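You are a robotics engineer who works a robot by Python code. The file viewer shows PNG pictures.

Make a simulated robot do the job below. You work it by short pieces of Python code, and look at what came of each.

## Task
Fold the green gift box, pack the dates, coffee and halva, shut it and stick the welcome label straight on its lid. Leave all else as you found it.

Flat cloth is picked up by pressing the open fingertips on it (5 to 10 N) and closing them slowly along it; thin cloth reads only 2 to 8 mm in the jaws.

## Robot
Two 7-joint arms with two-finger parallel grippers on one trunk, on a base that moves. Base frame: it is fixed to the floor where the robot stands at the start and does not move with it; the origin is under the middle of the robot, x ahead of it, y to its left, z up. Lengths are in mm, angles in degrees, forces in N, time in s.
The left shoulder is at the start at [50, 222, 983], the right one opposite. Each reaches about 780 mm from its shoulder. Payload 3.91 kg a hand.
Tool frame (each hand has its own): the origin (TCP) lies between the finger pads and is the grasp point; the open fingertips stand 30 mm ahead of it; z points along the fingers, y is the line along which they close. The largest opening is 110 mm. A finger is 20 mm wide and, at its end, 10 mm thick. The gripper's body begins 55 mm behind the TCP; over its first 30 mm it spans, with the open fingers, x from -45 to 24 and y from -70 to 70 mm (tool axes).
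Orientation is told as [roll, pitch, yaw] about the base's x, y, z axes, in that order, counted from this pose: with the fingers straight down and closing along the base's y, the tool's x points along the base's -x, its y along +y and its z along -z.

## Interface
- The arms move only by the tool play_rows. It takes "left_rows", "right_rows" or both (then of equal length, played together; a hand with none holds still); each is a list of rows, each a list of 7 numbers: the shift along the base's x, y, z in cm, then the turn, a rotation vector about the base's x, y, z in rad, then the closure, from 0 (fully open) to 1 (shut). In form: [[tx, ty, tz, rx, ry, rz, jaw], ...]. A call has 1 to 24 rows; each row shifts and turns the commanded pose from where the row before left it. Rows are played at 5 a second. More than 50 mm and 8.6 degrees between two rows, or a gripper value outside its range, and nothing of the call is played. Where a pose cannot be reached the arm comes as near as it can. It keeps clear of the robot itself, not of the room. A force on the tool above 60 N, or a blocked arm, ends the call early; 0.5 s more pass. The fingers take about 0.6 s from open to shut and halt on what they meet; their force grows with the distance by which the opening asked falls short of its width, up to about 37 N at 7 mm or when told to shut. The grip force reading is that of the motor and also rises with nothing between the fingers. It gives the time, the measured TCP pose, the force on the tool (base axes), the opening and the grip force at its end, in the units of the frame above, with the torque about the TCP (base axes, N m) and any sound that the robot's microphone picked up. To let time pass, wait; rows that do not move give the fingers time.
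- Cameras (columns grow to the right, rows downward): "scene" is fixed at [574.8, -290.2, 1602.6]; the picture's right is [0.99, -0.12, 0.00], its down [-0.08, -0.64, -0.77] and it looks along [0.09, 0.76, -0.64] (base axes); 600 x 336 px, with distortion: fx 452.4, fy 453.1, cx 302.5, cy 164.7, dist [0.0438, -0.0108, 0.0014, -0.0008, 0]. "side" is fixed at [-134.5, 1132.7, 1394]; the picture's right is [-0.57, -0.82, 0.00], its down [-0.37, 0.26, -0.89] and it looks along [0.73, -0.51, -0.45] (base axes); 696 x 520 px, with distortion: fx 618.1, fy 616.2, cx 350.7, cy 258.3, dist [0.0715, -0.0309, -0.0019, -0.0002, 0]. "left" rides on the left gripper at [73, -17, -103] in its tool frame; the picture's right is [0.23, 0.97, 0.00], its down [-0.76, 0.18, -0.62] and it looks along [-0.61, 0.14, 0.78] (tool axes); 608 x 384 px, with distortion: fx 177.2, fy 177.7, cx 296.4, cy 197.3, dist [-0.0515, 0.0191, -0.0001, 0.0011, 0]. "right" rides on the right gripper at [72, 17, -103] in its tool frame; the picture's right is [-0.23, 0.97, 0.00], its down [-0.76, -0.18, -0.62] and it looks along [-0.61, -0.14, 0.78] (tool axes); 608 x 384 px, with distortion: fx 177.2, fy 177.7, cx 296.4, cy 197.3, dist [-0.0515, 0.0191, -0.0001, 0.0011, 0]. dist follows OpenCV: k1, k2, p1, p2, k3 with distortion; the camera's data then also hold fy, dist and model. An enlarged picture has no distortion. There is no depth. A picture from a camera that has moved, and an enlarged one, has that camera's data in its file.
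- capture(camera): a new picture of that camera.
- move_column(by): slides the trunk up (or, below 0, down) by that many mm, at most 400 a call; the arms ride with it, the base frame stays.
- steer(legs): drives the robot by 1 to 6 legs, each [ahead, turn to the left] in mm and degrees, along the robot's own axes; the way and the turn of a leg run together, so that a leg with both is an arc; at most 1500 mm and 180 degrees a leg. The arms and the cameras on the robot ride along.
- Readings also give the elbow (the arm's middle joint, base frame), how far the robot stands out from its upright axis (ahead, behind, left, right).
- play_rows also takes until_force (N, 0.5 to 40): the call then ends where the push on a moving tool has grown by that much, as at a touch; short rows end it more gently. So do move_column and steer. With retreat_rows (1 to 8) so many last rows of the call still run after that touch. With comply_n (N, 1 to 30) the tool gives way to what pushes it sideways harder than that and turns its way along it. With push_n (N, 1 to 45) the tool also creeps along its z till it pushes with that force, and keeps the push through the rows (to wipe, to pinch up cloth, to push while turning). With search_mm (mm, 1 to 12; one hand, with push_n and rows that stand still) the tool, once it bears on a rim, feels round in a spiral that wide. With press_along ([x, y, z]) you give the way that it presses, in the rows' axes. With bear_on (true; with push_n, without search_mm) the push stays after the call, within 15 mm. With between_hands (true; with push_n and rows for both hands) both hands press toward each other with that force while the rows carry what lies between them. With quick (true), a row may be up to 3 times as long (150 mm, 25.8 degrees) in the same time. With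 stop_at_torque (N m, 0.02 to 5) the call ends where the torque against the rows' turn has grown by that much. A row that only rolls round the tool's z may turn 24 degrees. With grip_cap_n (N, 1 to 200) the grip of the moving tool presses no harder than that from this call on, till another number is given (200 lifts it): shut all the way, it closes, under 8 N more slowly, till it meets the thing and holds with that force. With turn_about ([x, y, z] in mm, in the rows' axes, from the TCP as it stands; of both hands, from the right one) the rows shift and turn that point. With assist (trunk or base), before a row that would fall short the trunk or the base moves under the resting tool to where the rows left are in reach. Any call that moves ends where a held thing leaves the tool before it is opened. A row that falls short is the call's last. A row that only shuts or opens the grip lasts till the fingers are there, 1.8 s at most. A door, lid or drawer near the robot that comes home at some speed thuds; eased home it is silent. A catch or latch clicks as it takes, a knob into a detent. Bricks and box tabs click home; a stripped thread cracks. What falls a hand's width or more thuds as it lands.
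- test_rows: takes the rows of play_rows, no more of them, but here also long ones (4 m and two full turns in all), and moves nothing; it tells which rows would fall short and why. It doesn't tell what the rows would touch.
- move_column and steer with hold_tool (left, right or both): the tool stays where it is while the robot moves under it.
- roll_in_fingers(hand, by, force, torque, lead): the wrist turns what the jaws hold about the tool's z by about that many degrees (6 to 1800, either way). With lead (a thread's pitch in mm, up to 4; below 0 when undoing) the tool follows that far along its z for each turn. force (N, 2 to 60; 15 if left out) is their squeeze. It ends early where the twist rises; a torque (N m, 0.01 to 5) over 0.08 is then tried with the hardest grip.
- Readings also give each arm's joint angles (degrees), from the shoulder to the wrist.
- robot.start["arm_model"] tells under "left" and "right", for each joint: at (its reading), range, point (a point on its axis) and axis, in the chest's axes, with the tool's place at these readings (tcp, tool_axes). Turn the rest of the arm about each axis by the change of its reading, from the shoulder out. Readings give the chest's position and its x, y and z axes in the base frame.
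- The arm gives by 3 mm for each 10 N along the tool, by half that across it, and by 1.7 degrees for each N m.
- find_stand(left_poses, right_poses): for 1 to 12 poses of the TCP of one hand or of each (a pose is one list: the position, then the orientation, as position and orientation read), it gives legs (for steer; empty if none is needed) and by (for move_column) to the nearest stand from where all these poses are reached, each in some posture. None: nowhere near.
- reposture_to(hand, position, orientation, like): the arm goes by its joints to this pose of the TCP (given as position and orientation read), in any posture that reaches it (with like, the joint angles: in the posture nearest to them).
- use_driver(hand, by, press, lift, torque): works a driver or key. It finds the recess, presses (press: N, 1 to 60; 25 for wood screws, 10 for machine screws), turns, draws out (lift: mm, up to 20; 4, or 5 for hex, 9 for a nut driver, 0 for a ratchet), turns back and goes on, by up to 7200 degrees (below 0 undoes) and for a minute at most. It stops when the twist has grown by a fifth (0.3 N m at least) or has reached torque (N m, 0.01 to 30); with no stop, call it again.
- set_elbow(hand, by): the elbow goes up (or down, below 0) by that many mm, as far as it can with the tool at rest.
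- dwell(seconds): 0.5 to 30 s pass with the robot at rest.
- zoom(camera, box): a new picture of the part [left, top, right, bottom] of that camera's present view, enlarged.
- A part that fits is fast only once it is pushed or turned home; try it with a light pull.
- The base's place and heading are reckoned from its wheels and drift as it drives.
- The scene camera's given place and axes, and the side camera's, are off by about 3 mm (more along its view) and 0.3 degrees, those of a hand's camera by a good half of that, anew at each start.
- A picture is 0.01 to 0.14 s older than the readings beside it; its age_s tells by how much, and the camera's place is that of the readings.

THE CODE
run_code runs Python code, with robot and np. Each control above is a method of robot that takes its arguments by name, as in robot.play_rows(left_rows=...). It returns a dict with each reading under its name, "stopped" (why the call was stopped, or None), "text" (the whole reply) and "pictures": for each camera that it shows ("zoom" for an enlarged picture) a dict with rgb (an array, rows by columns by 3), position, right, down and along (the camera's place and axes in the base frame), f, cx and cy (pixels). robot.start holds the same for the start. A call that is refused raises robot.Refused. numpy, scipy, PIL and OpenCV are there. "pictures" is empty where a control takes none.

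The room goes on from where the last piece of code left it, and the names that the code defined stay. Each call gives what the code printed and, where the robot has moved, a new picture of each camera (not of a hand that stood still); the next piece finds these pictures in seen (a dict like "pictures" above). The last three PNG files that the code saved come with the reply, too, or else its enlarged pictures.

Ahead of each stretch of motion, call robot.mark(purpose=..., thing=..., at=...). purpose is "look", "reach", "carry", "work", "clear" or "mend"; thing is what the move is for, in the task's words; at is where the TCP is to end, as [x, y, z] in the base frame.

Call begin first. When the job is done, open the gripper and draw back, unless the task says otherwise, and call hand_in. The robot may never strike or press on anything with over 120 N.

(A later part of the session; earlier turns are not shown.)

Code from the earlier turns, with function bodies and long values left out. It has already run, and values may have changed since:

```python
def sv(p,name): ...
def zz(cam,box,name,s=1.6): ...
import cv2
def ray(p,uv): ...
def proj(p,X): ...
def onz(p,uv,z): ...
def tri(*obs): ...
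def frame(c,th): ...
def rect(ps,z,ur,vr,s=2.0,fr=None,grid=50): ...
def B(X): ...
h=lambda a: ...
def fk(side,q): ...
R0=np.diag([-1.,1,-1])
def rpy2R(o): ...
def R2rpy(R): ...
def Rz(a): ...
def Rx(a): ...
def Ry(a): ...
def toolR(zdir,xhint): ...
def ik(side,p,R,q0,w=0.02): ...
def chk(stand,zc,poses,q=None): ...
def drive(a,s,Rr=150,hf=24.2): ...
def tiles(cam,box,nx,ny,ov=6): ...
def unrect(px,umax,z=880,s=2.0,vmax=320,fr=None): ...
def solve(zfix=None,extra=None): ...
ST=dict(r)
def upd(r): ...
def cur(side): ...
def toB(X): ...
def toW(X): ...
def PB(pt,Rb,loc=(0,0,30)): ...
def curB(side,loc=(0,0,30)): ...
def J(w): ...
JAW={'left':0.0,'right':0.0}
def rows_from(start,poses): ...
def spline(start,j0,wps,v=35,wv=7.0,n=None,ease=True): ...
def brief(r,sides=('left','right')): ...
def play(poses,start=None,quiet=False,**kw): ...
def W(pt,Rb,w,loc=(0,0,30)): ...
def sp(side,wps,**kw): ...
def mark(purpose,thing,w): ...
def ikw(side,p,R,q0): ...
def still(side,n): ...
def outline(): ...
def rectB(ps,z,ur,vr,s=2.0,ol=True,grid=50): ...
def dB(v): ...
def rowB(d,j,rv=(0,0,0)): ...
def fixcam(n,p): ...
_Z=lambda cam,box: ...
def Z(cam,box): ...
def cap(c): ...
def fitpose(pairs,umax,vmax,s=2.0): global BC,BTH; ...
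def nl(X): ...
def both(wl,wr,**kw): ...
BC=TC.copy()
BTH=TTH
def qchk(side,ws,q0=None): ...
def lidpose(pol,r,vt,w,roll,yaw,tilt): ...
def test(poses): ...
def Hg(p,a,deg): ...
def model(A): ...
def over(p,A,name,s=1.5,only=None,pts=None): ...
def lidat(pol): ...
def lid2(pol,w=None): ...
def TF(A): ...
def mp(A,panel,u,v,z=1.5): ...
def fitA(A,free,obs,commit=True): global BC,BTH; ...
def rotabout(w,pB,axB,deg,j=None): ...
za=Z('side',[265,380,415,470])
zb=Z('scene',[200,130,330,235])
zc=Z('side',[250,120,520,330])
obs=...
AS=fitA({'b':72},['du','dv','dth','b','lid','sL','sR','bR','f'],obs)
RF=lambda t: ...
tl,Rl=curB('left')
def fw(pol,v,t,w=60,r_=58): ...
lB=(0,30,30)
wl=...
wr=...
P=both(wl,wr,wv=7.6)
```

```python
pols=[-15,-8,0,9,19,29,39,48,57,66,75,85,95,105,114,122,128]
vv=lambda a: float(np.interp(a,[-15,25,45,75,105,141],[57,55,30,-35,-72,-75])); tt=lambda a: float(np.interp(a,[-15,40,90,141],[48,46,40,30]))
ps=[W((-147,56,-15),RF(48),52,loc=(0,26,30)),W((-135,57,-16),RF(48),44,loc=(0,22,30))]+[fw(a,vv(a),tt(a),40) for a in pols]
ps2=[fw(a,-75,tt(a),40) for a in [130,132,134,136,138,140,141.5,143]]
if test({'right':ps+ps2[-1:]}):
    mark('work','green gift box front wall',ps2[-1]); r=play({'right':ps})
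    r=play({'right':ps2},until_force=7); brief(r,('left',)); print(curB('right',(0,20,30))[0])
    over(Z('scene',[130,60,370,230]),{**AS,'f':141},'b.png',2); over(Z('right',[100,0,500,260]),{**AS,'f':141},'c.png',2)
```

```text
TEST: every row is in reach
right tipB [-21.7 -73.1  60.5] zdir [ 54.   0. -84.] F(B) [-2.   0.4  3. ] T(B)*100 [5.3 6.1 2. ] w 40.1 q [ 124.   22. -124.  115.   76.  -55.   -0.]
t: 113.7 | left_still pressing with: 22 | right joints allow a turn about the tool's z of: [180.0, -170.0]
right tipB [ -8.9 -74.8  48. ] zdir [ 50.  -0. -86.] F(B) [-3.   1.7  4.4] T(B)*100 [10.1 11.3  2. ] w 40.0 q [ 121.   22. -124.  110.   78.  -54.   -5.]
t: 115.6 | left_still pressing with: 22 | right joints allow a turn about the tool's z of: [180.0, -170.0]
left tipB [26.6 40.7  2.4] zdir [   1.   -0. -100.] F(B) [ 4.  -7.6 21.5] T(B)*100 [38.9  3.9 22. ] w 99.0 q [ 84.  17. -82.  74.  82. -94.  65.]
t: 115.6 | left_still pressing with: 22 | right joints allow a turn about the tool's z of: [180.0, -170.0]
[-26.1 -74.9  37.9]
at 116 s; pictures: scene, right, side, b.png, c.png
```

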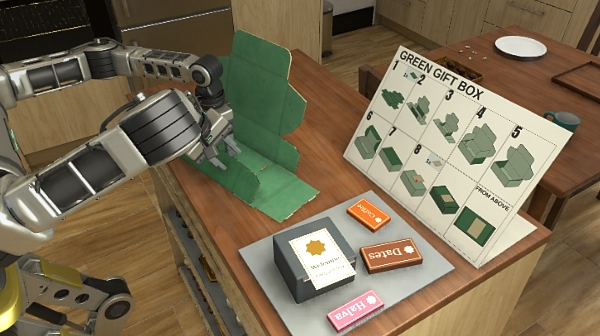

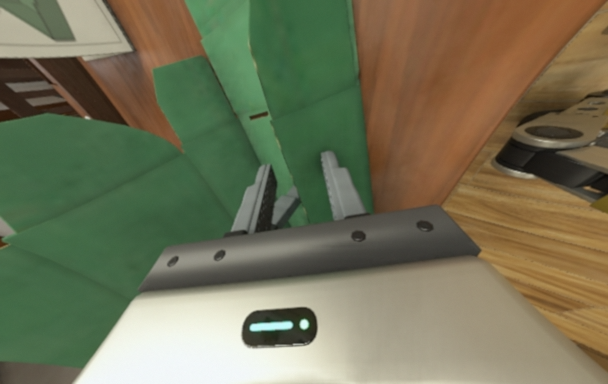

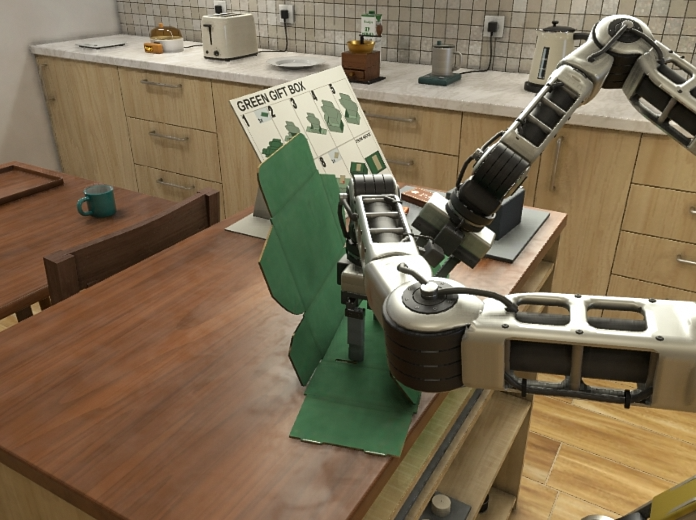

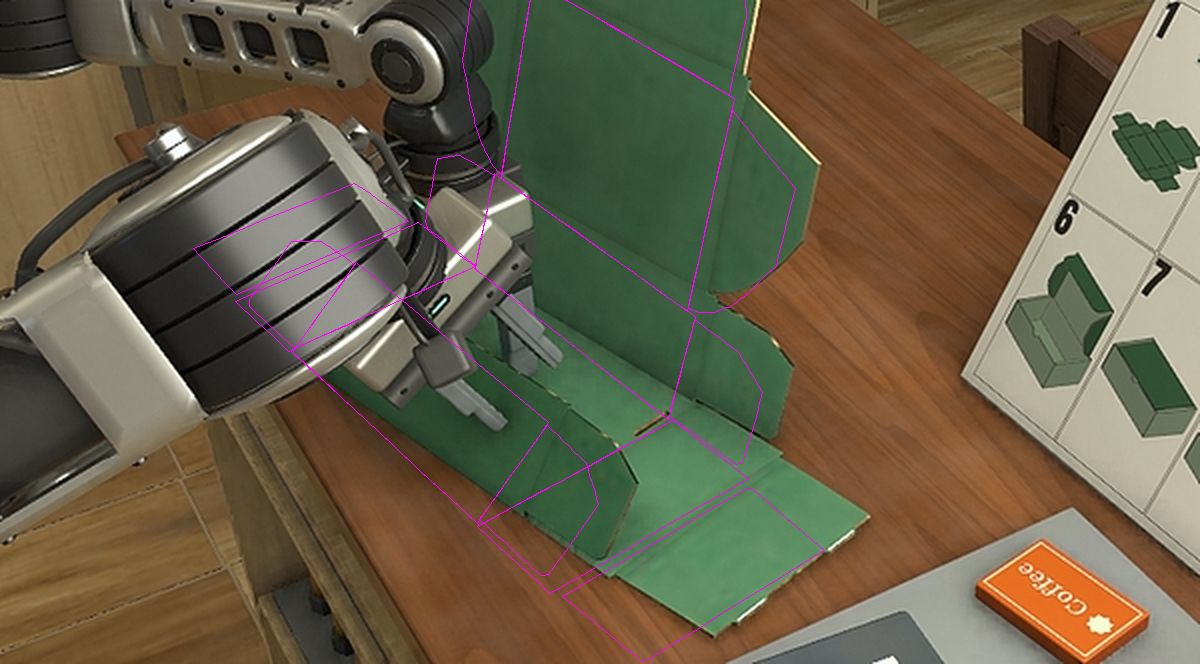

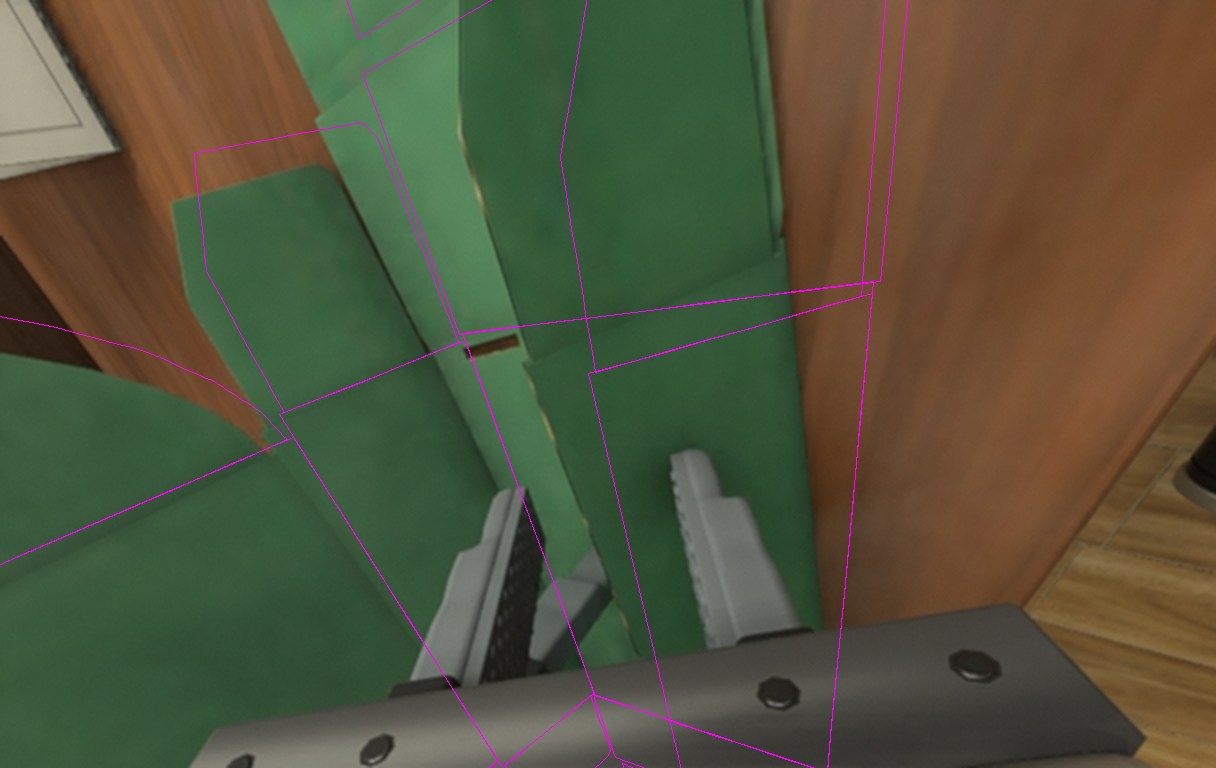

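```python
za=Z('side',[275,345,425,470]); zb=Z('scene',[215,135,335,235])
for p,n,s in((za,'a.png',1.6),(zb,'b.png',2)): over(p,{},n,s,only=['none'])
```

```text
at 116 s; pictures: a.png, b.png
```

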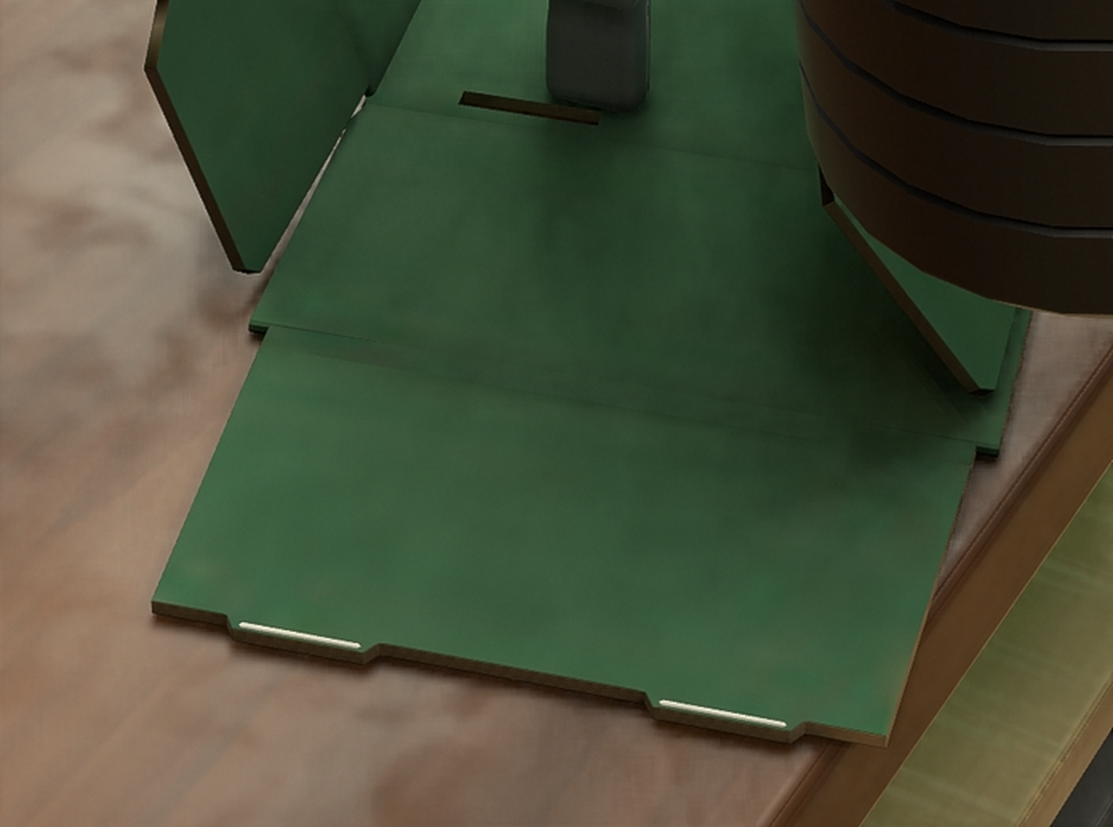

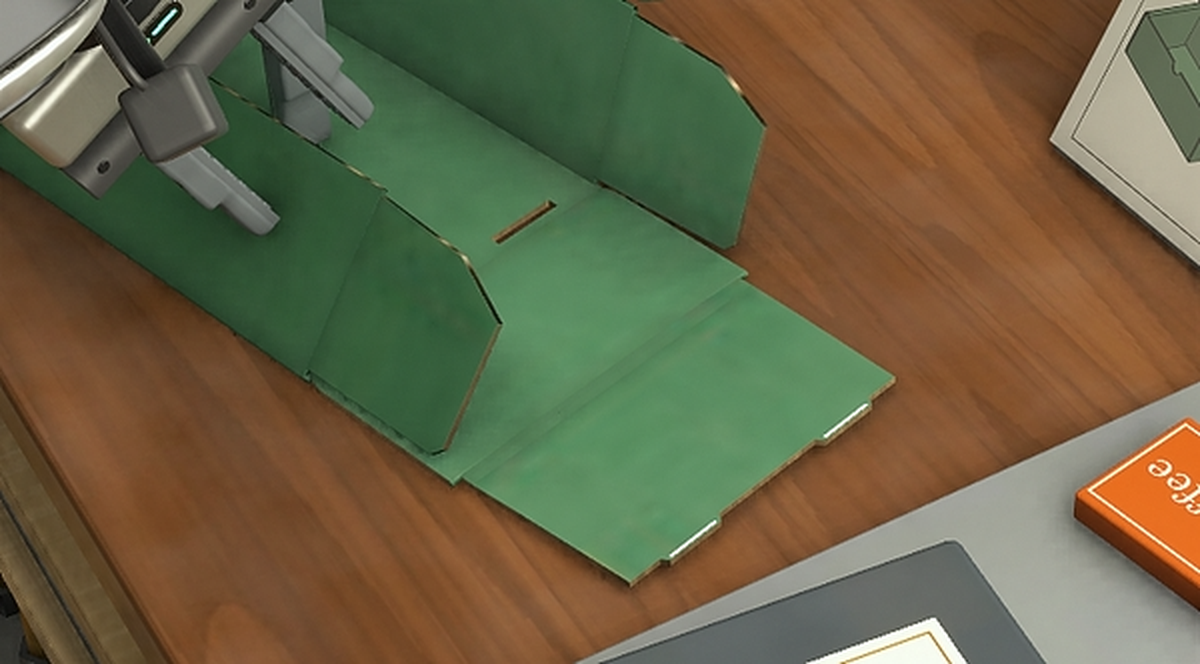

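```python
obs=[(za,1.6,(250,324),'sL',(73.2,187,3)),(za,1.6,(153,601),'iL',(65.7,264.3,3)),(za,1.6,(887,735),'iL',(-65.7,264.3,3)),(za,1.6,(999,447),'sL',(-73.2,187,3)),(za,1.6,(530,108),'base',(37.8,106.8,3)),
(za,1.6,(828,204),'fL',(-127,177.3)),(za,1.6,(150,68),'bL',(127,177.3)),
(zb,2,(747,273),'sR',(73.2,-187,3)),(zb,2,(895,378),'iR',(65.7,-264.3,3)),(zb,2,(631,582),'iR',(-65.7,-264.3,3)),(zb,2,(454,483),'sR',(-73.2,-187,3)),(zb,2,(525,221),'base',(37.8,-106.8,3)),
(zb,2,(386,191),'f',(-144.7,-110.3)),(zb,2,(501,322),'fR',(-127,-177.3)),(zb,2,(766,126),'bR',(127,-177.3)),(zb,2,(636,11),'b',(144.7,-110.3))]
AS=fitA({**AS,'f':125},['du','dv','dth','b','f','fR','fL','bL','bR'],obs)
print(curB('right',(0,20,30)),curB('left',(0,50,30))[0],curB('left',(0,-50,30))[0])
```

```text
{'du': 11.5, 'dv': -5.3, 'dth': 6.3, 'b': 70.3, 'f': 127.4, 'fR': 0.6, 'fL': 0.7, 'bL': -3.7, 'bR': -3.5} res [0.8 0.3 0.3 0.5 0.1 0.  0.1 1.2 0.5 0.1 1.  0.4 0.  0.7 0.3 0.5]
BC [488.6 620.7 880.5] 40.41931916805884 n,l [132.   67.6]
(array([-45.1, -65.1,  37.9]), array([[-0.1, -0.9,  0.5],
       [-1. ,  0.1, -0.1],
       [ 0. , -0.5, -0.9]])) [25.3 93.8  2.3] [14.8 -5.7  2.5]
at 116 s; pictures: none, as the robot has not moved
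```

```python
mark('work','green gift box front wall',(cur('right')[0]+dB((5,0,-12)),))
j=JAW['right']
r=upd(robot.play_rows(right_rows=[rowB((0.8,0.3,-1.7),j)]*8,until_force=9)); brief(r); print(curB('right',(0,20,30))[0])
zb=Z('scene',[215,135,335,235]); over(zb,{**AS,'f':141},'b.png',2)
```

```text
left tipB [20.  44.1  2.4] zdir [   1.   -0. -100.] F(B) [ 2.7 -6.1 21.6] T(B)*100 [37.1 -2.7 21. ] w 99.0 q [ 84.  17. -82.  74.  82. -94.  65.]
right tipB [-24.  -68.8  44.6] zdir [ 51.  -6. -86.] F(B) [-2.7  0.3  3.1] T(B)*100 [3.8 6.  0. ] w 40.1 q [ 120.   21. -124.  110.   77.  -54.   -5.]
t: 117.5 | left_still pressing with: 22 | right joints allow a turn about the tool's z of: [220.0, -170.0] | stopped in row 7 (right hand): the force on the tool changed by as much as was asked; the commanded pose now lies on the row's line, as far along as the tool got
[-41.1 -67.   34.4]
at 117 s; pictures: scene, right, side, b.png
```

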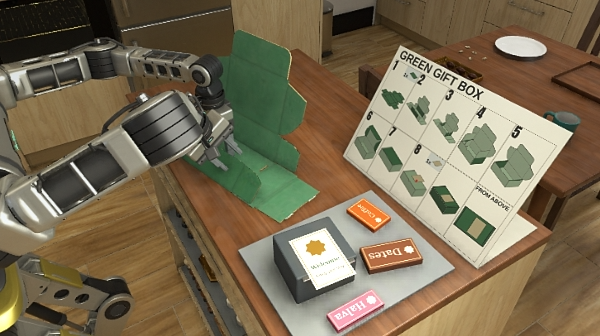

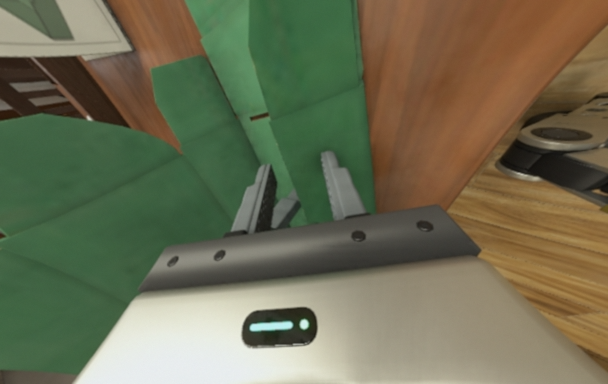

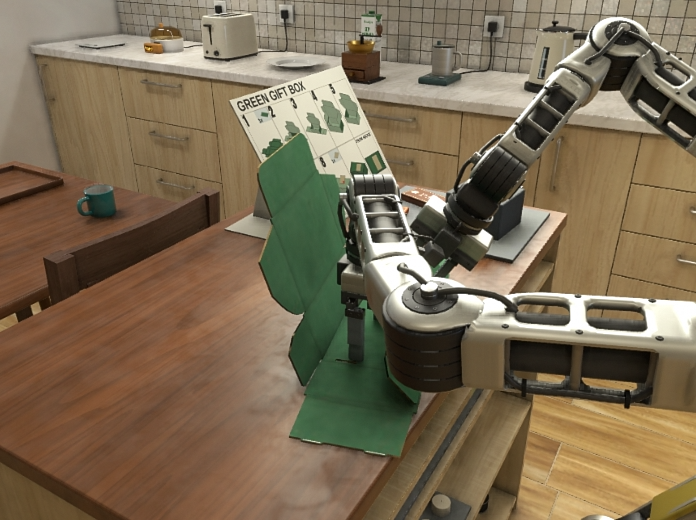

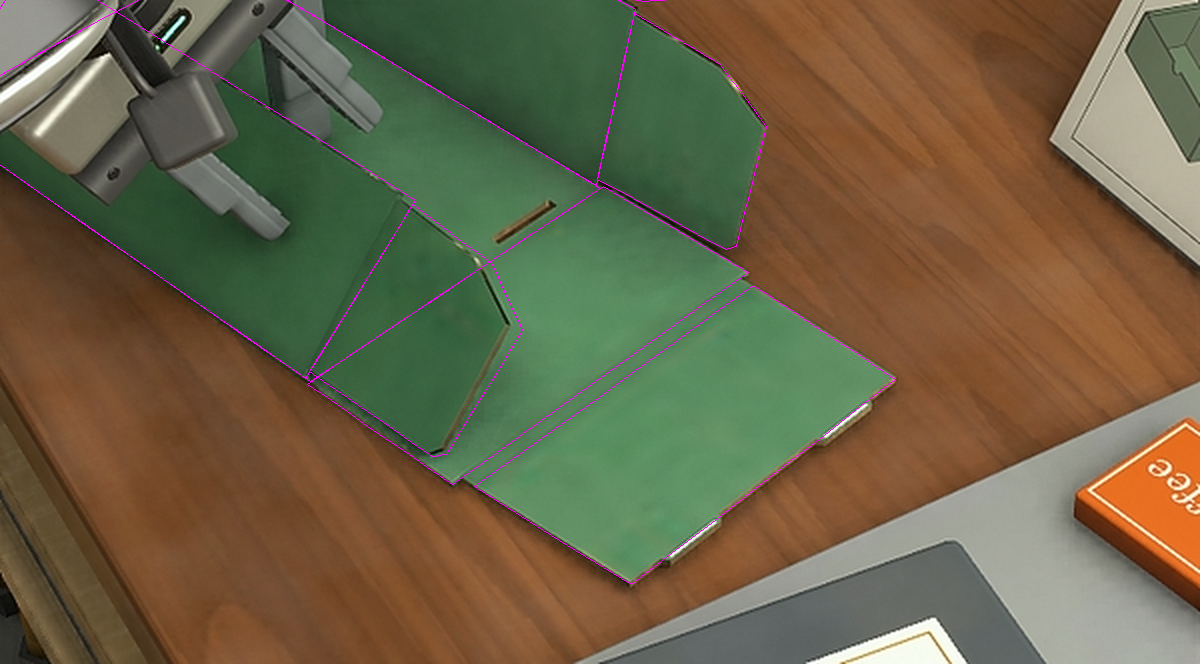

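```python
LAM=3.5
def pinF(v,w,h=33,lam=LAM):
    a=np.radians(lam); return W((-71.7-h*np.sin(a),v,1.5+h*np.cos(a)),RF(lam),w)
wps=[fw(122,-66,29,40,r_=48),fw(105,-60,22,36,r_=48),fw(90,-54,13,30,r_=45),pinF(-50,22,h=36),pinF(-50,12,h=33)]
ps=sp('right',wps,v=11,wv=4)
if test({'right':ps}):
    mark('work','green gift box front wall',wps[-1]); r=play({'right':ps+[(ps[-1][0],ps[-1][1],1.0)]*2},grip_cap_n=200); brief(r,('left',))
    AS['f']=90-LAM
    over(Z('scene',[170,100,340,235]),AS,'b.png',2)
```

```text
TEST: every row is in reach
right tipB [-74.6 -48.9  32.3] zdir [   6.   -0. -100.] F(B) [2.7 0.4 0.5] T(B)*100 [  1.2 -23.3  -3. ] w 2.3 q [ 115.   19. -118.   97.  110.  -68.  -34.]
t: 120.2 | left_mean force: [4.32, -3.56, 22.09] | left_still pressing with: 22 | right_mean force: [1.47, 2.1, 0.46] | right joints allow a turn about the tool's z of: [220.0, -140.0]
left tipB [19.7 44.5  2.4] zdir [   1.   -0. -100.] F(B) [ 1.6 -4.3 21.5] T(B)*100 [29.5  3.8 10. ] w 99.4 q [ 84.  17. -82.  75.  82. -95.  64.]
t: 120.2 | left_mean force: [4.32, -3.56, 22.09] | left_still pressing with: 22 | right_mean force: [1.47, 2.1, 0.46] | right joints allow a turn about the tool's z of: [220.0, -140.0]
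at 120 s; pictures: scene, right, side, b.png
```

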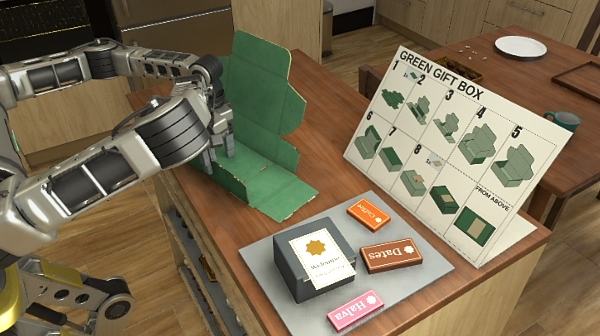

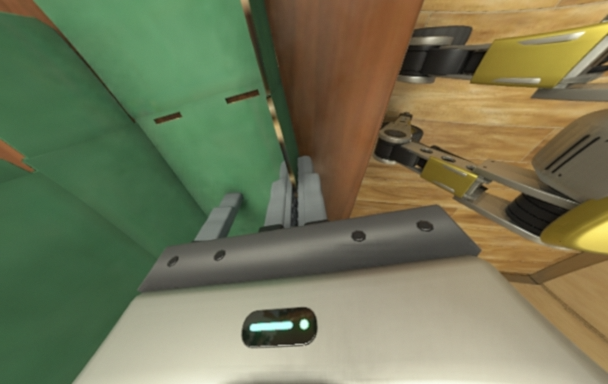

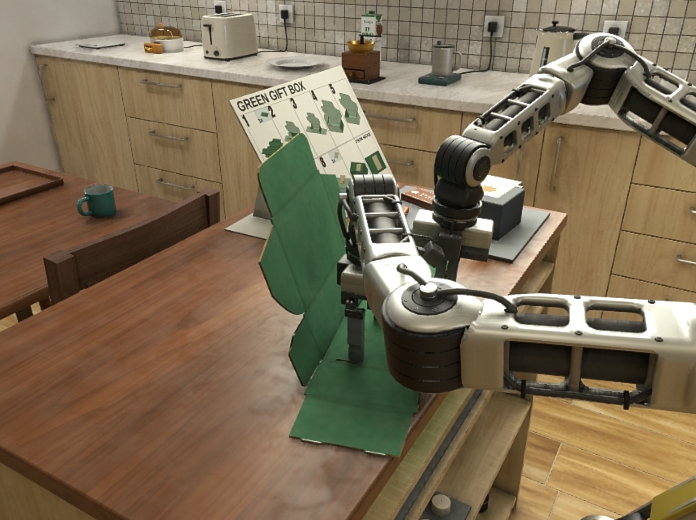

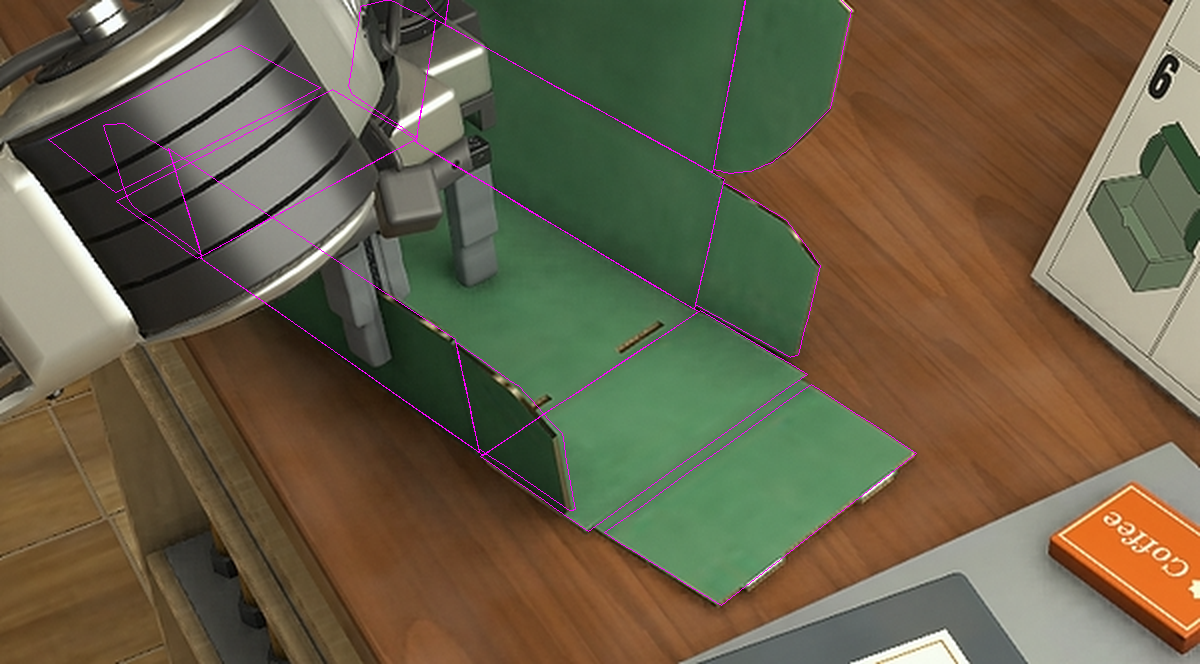

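```python
POLY={'base':[(-71.7,-112.8),(71.7,-112.8),(71.7,112.8),(-71.7,112.8)],'lid':[(144.7,-102.3),(284,-102.3),(284,102.3),(144.7,102.3)],
'tuck':[(284,97.3),(331,97.3),(345,92),(351.5,77),(351.5,-77),(345,-92),(331,-97.3),(284,-97.3)]}
for nm,su in(('f',-1),('b',1)):
    POLY[nm]=[(su*71.7,-110.3),(su*144.7,-110.3),(su*144.7,110.3),(su*71.7,110.3)]
    for sn,s_ in(('L',1),('R',-1)): POLY[nm+sn]=[(su*u,s_*v) for u,v in [(74.5,110.3),(74.5,173),(78,177.3),(127,177.3),(140.5,152),(143,110.3)]]
for sn,s_ in(('L',1),('R',-1)):
    POLY['d'+sn]=[(u,s_*v) for u,v in [(147,102.3),(149,113),(156,126),(166,138),(180,149),(206,165.6),(255.2,165.6),(277,102.3)]]
    POLY['s'+sn]=[(-73.2,s_*112.8),(-73.2,s_*187),(73.2,s_*187),(73.2,s_*112.8)]
    POLY['i'+sn]=[(-69,s_*193.5),(-65.7,s_*264.3),(65.7,s_*264.3),(69,s_*193.5)]
SAMP={}
for k,pl in POLY.items():
    pl=np.array(pl,float); e=np.vstack([np.linspace(pl[i],pl[(i+1)%len(pl)],int(np.linalg.norm(pl[i]-pl[(i+1)%len(pl)])/3)+2) for i in range(len(pl))])
    g=[(u,v) for u in np.arange(pl[:,0].min(),pl[:,0].max(),5) for v in np.arange(pl[:,1].min(),pl[:,1].max(),5) if cv2.pointPolygonTest(pl.astype(np.float32),(float(u),float(v)),False)>0]
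    q=np.vstack([e,g]); SAMP[k]=np.c_[q,np.full(len(q),1.5),np.ones(len(q))]
def hboxes(side,w):
    h=w/2; cy=-17 if side=='left' else 17; Bx={}
    for s_,n in((1,'+'),(-1,'-')):
        f=lambda a,b:tuple(sorted((s_*a,s_*b)))
        Bx['tip'+n]=((-10,10),f(h,h+10),(3,30)); Bx['fing'+n]=((-10,10),f(h,h+14),(-42,3)); Bx['mount'+n]=((-13,13),f(h,h+16),(-55,-42))
    Bx['body']=((-24,24),(-64,64),(-112,-55)); Bx['bulge']=((-45,-24),(-25,25),(-118,-70)); Bx['neck']=((-33,33),(-33,33),(-155,-112)); Bx['wrist']=((-45,45),(-45,45),(-235,-155))
    Bx['cam']=((62,100),(cy-19,cy+19),(-130,-92)); Bx['brk']=((30,70),(cy/2-12,cy/2+12),(-148,-115))
    return {k:np.array(v,float) for k,v in Bx.items()}
def sdist(P,b):
    d=np.maximum(b[:,0]-P,P-b[:,1]); return np.linalg.norm(np.maximum(d,0),axis=1)+np.minimum(d.max(1),0)
def hpts(side,wp):
    out=[]
    for b in hboxes(side,110*(1-wp[2])).values():
        out.append(np.array(np.meshgrid(*[np.linspace(a[0],a[1],max(2,int((a[1]-a[0])/10)+1)) for a in b])).reshape(3,-1).T)
    return np.vstack(out)@wp[1].T+wp[0]
def clr(side,wp,A,other=None,n=3,skip=(),extra=None):
    T=TF(A); res=[]; Bx=hboxes(side,110*(1-wp[2])); RB=Rz(BTH)
    sets={k:(S@T[k].T)[:,:3]@RB.T+BC for k,S in SAMP.items() if k not in skip}
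    if other is not None: sets['otherhand']=hpts('left' if side=='right' else 'right',other)
    sets.update(extra or {})
    for k,Pw in sets.items():
        Pt=(Pw-wp[0])@wp[1]; d={bn:sdist(Pt,b).min() for bn,b in Bx.items()}; bn=min(d,key=d.get); res.append((round(float(d[bn])-1.5,1),k,bn))
    res.append((round(float(hpts(side,wp)[:,2].min()-BC[2]),1),'table',''))
    return sorted(res)[:n]
def now(side): return (*cur(side),J(ST[side+'_width']))
TIPC=np.array([[a,b,0] for a in(-10,10) for b in(-10,10)],float)
def earpose(key,A,phi,s,h,Rb,gap=0):
    su=-1 if key[0]=='f' else 1; s_=1 if key[1]=='L' else -1; T=TF({**A,key:phi})[key]
    p=(T@np.array([su*(71.7+h),s_*(110.3+s),0,1]))[:3]; n=-T[:3,2]
    return W(p+n*(gap+(-(TIPC@Rb.T)@n).max()),Rb,0)
def RE(yaw,t,s_=1): return Rz(s_*yaw)@Rx(-s_*t)@R0
thb=lambda p: float(np.interp(p,[-10,0,25,60,90,136],[70,74,80,76,71,65]))
bk=[(earpose('bL',{**AS,'b':thb(p)},p,50,22,RE(np.interp(p,[0,136],[-4,15]),42)),{**AS,'b':thb(p),'bL':p}) for p in [0,20,45,70,95,120,136]]
fr=[(earpose('fL',AS,p,50,32,RE(0,np.interp(p,[0,136],[15,22]))),{**AS,'bL':70,'fL':p}) for p in [0,20,45,70,95,120,136]]
for w,A in bk+fr: print(toB(w[0]+30*w[1][:,2]).round(),clr('left',w,A,now('right'),4))
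qchk('left',[bk[0][0],bk[-1][0],fr[0][0],fr[-1][0]])
```

```text
[ 91. 160.  19.] [(-5.8, 'bL', 'fing-'), (4.6, 'dL', 'body'), (11.7, 'sL', 'tip+'), (12.3, 'table', '')]
[ 73. 162.  24.] [(0.7, 'bL', 'tip-'), (5.3, 'dL', 'body'), (13.8, 'sL', 'tip+'), (17.1, 'table', '')]
[ 52. 156.  28.] [(1.2, 'bL', 'tip-'), (18.4, 'sL', 'tip+'), (20.4, 'dL', 'body'), (21.6, 'table', '')]
[ 37. 140.  34.] [(1.2, 'bL', 'tip-'), (24.3, 'sL', 'tip+'), (27.5, 'table', ''), (38.2, 'dL', 'bulge')]
[ 31. 115.  39.] [(0.5, 'bL', 'tip-'), (29.5, 'sL', 'tip+'), (30.7, 'base', 'tip+'), (32.6, 'table', '')]
[36. 94. 41.] [(0.2, 'bL', 'tip-'), (30.8, 'base', 'tip+'), (32.2, 'sL', 'tip+'), (33.8, 'table', '')]
[43. 81. 39.] [(0.8, 'bL', 'tip-'), (29.5, 'base', 'tip+'), (30.8, 'b', 'tip+'), (32.5, 'table', '')]
[-85. 160.  33.] [(-2.0, 'fL', 'fing-'), (26.9, 'sL', 'tip+'), (30.1, 'table', ''), (35.8, 'iL', 'tip+')]
[-70. 162.  34.] [(-0.2, 'fL', 'fing-'), (27.6, 'sL', 'tip+'), (30.9, 'table', ''), (34.7, 'iL', 'tip+')]
[-49. 157.  35.] [(0.5, 'fL', 'tip-'), (28.7, 'sL', 'tip+'), (32.0, 'table', ''), (38.0, 'f', 'tip-')]
[-31. 140.  36.] [(0.8, 'fL', 'tip-'), (29.7, 'sL', 'tip+'), (32.8, 'table', ''), (35.7, 'bL', 'tip-')]
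[-23. 118.  37.] [(0.4, 'fL', 'tip-'), (27.0, 'bL', 'tip+'), (30.1, 'sL', 'tip+'), (33.1, 'base', 'tip+')]
[-23.  98.  37.] [(0.4, 'fL', 'tip-'), (29.9, 'base', 'tip+'), (30.4, 'sL', 'tip+'), (32.9, 'table', '')]
[-28.  85.  36.] [(0.0, 'fL', 'tip-'), (29.5, 'base', 'tip+'), (32.5, 'table', ''), (33.8, 'f', 'tip+')]
[ 66.  45. -57.  73. 106. -77.  30.] 0.0 elbowB [-144.  456.  146.]
[ 63.  46. -58. 100.  84. -64.  75.] 0.0 elbowB [-149.  459.  137.]
[ 73.  53. -66. 121.  89. -89.  80.] 0.0 elbowB [-157.  489.  177.]
[ 74.  41. -67. 104.  87. -84.  74.] 0.0 elbowB [-124.  430.  170.]
at 120 s; pictures: none, as the robot has not moved
```

```python
def bke(p,gap=0): return earpose('bL',{**AS,'b':thb(p)},p,52,22,RE(np.interp(p,[0,136],[-2,15]),np.interp(p,[0,50,136],[48,44,42])),gap)
wl=[W((20,50,25),R0,85),W((15,150,50),RE(0,25),20),W((60,205,32),RE(0,44),0),W((103,196,20),RE(-2,48),0),bke(-5,12)]
app=sp('left',wl,v=36,wv=7.5)
arc=[bke(p) for p in [-4,6,17,29,41,53,65,77,89,101,112,122,130,135,137]]
print(min(clr('left',w,AS,now('right'),1)[0] for w in app[2:]))
pr0=cur('right'); hold=[(pr0[0]+[0,0,-0.5*min(i+1,4)],pr0[1],1.0) for i in range(len(app))]
if test({'left':app+arc}):
    mark('reach','green gift box ear',app[-1]); r=play({'left':app,'right':hold}); 
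    mark('work','green gift box ear',arc[-1]); r=play({'left':arc+arc[-1:]*2}); brief(r,('right',))
    A={**AS,'b':66,'bL':136}
    over(Z('scene',[140,70,340,235]),A,'b.png',2); over(Z('left',[150,30,450,230]),A,'c.png',2)
```

```text
(2.4, 'bL', 'fing-')
TEST: every row is in reach
left tipB [106.7 166.2   6.3] zdir [ -3. -74. -67.] F(B) [0.3 7.4 8.1] T(B)*100 [9.8 2.2 2. ] w 0.0 q [ 63.  44. -57.  66. 111. -74.  22.]
right tipB [-74.5 -48.8  32.2] zdir [   6.   -0. -100.] F(B) [1.4 0.5 5.7] T(B)*100 [ -2.3 -15.1   1. ] w 2.3 q [ 115.   19. -118.   97.  110.  -68.  -35.]
t: 122.9 | left joints allow a turn about the tool's z of: [190.0, -150.0] | right joints allow a turn about the tool's z of: [220.0, -140.0]
left tipB [40.5 77.  34.8] zdir [ 17. -65. -74.] F(B) [-1.4  0.9  1.7] T(B)*100 [-0.6 -0.8 -2. ] w 0.0 q [ 68.  47. -66. 100.  87. -59.  76.]
t: 126.4 | left_mean force: [-1.15, 0.33, 1.12] | right_mean force: [0.3, 0.04, 5.87] | left joints allow a turn about the tool's z of: [240.0, -90.0]
right tipB [-74.5 -48.9  32.2] zdir [   6.   -0. -100.] F(B) [0.1 0.4 4.7] T(B)*100 [-5.9 -5.4  1. ] w 2.3 q [ 115.   19. -117.   97.  110.  -69.  -35.]
t: 126.4 | left_mean force: [-1.15, 0.33, 1.12] | right_mean force: [0.3, 0.04, 5.87] | left joints allow a turn about the tool's z of: [240.0, -90.0]
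at 126 s; pictures: scene, left, side, b.png, c.png
```

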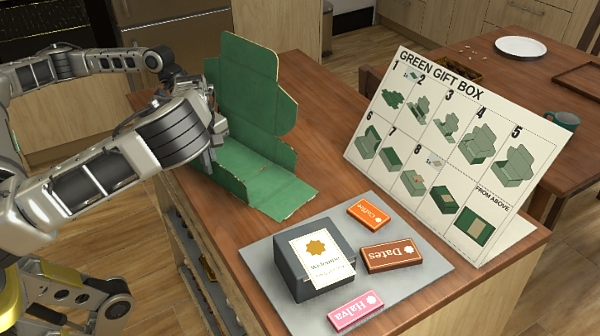

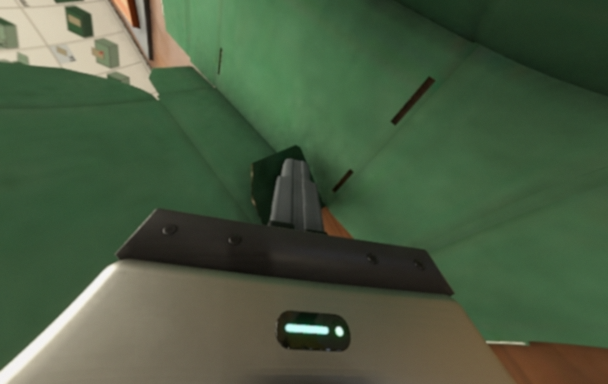

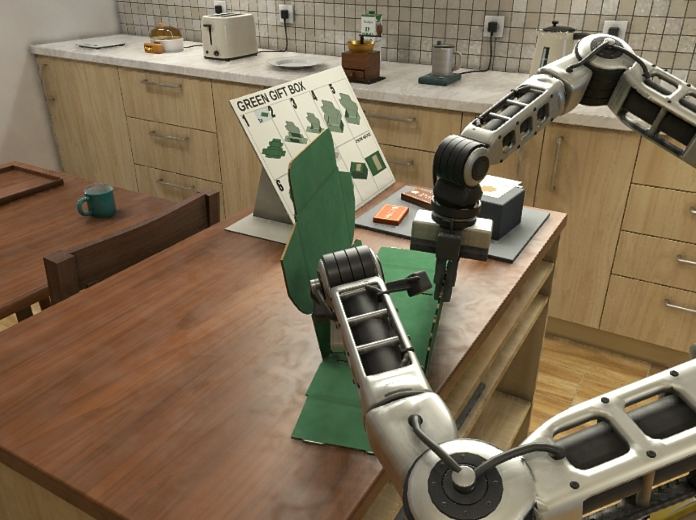

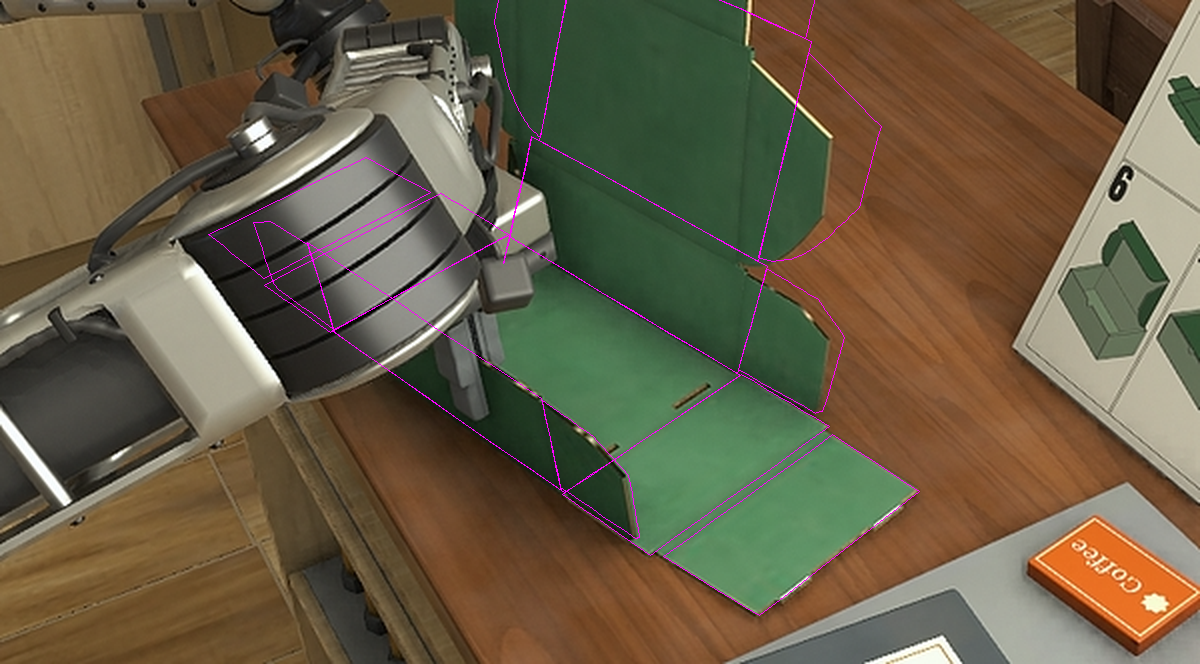

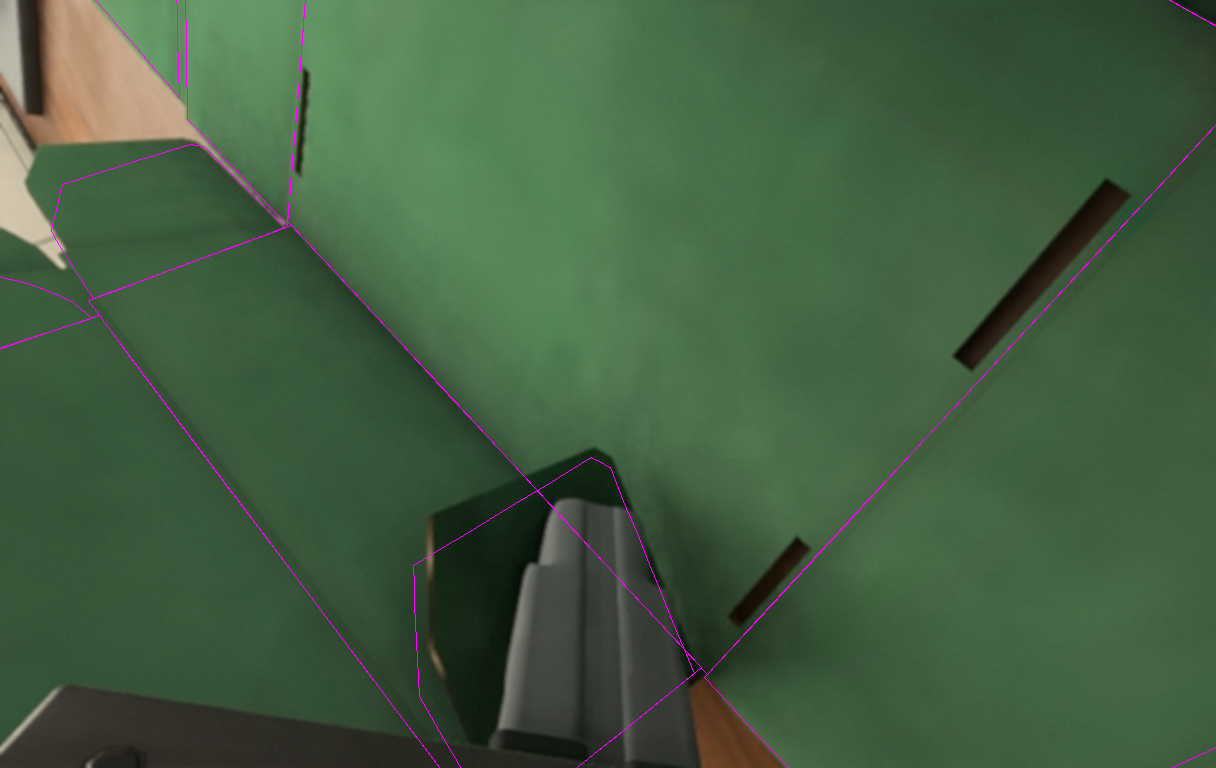

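```python
def cmd(side):
    p,R=cur(side); F=np.array(ST[side+'_contact_force'],float)
    if np.linalg.norm(F)<2.5: return p,R
    Ft=R.T@F; return p-R@(Ft*np.array([0.15,0.15,0.3])),R
def play(poses,start=None,quiet=False,**kw):
    rows={s:rows_from((start or {}).get(s) or cmd(s),ps) for s,ps in poses.items()}
    N=max(len(v) for v in rows.values())
    for s in rows: rows[s]+= [[0.,0,0,0,0,0,rows[s][-1][6]]]*(N-len(rows[s]))
    k=int(np.ceil(N/24)); m=int(np.ceil(N/k))
    for i in range(0,N,m):
        r=upd(robot.play_rows(**{s+'_rows':v[i:i+m] for s,v in rows.items()},**kw))
        for s in rows: JAW[s]=rows[s][i:i+m][-1][6]
        if r['stopped']: break
    if not quiet: brief(r,tuple(poses))
    return r
zc=Z('left',[150,30,450,230]); zb=Z('scene',[140,70,340,235])
obs=[(zc,2,(594,449),'bL',(78,177.3,0)),(zc,2,(431,516),'bL',(127,177.3,0)),(zc,2,(432,648),'bL',(140.5,152,0)),(zb,2,(746,267),'b',(144.7,-110.3)),(zb,2,(831,135),'dR',(255.2,-165.6)),(zb,2,(750,48),'lid',(284,-102.3))]
A=fitA({**AS,'b':80,'bL':136},['b','bL','lid'],obs,commit=False)
```

```text
{'b': 79.1, 'bL': 148.2, 'lid': 3.3} res [0.6 0.8 0.7 3.  2.  2.6]
at 126 s; pictures: 262_zoom.png, 263_zoom.png
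```

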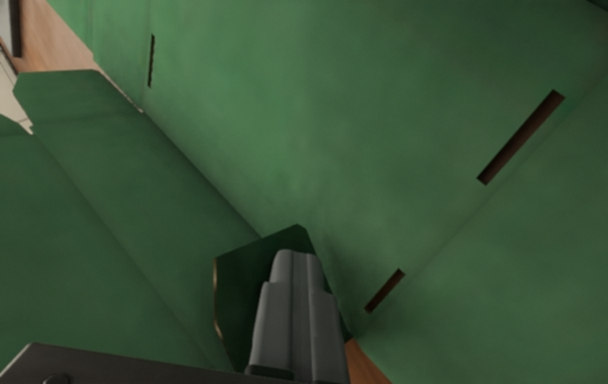

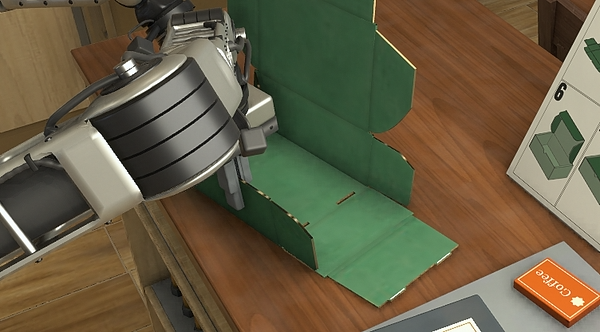

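```python
def fre(p,gap=0): return earpose('fL',AS,p,50,32,RE(0,np.interp(p,[0,150],[20,24])),gap)
wl=[bke(118),bke(95),bke(74,4),W((-5,185,45),RE(4,36),0),W((-65,204,40),RE(0,26),0),W((-97,188,35),RE(0,21),0),fre(-5,5)]
app=sp('left',wl,v=24,wv=6)
arc=[fre(p) for p in [0,10,22,35,48,61,74,87,100,112,124,134,142,148,151]]
A0={**AS,'bL':83}
print([clr('left',w,A0,now('right'),1)[0] for w in app[4:]]); print(clr('left',arc[-1],{**A0,'fL':151},now('right'),4))
if test({'left':app+arc}):
    mark('reach','green gift box ear',app[-1]); r=play({'left':app})
    mark('work','green gift box ear',arc[-1]); r=play({'left':arc+arc[-1:]*2}); brief(r,('right',))
    A={**A0,'fL':151}
    zc=Z('left',[150,30,500,260]); over(zc,A,'c.png',2)
```

```text
[(29.3, 'sL', 'tip+'), (35.0, 'sL', 'tip+'), (35.3, 'iL', 'tip+'), (27.0, 'fL', 'tip-'), (16.5, 'fL', 'tip-'), (11.0, 'fL', 'tip-'), (11.6, 'fL', 'tip-'), (13.9, 'fL', 'tip-'), (8.3, 'fL', 'fing-')]
[(0.8, 'fL', 'tip-'), (25.2, 'f', 'tip+'), (28.6, 'base', 'tip+'), (31.6, 'table', '')]
TEST: every row is in reach
left tipB [-95.2 158.7  31.2] zdir [ -0. -34. -94.] F(B) [-0.1  1.   0.1] T(B)*100 [-0.1  1.4  2. ] w 0.0 q [ 73.  58. -68. 125.  90. -82.  79.]
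t: 129.5 | left joints allow a turn about the tool's z of: [250.0, -90.0]
left tipB [-35.4  73.2  36.2] zdir [  0. -40. -91.] F(B) [ 0.3  0.7 -1.2] T(B)*100 [ 0.1 -1.4  1. ] w 0.0 q [ 74.  40. -69. 106.  87. -81.  76.]
t: 132.9 | left_mean force: [-0.22, 1.2, -0.85] | right_mean force: [0.17, -0.03, 5.89] | left joints allow a turn about the tool's z of: [240.0, -90.0]
right tipB [-74.1 -48.8  32.2] zdir [   6.   -0. -100.] F(B) [-0.4  0.3  5.4] T(B)*100 [ -2.3 -15.1 -14. ] w 2.3 q [ 115.   19. -118.   97.  110.  -68.  -34.]
t: 132.9 | left_mean force: [-0.22, 1.2, -0.85] | right_mean force: [0.17, -0.03, 5.89] | left joints allow a turn about the tool's z of: [240.0, -90.0]
at 133 s; pictures: scene, left, side, c.png
```

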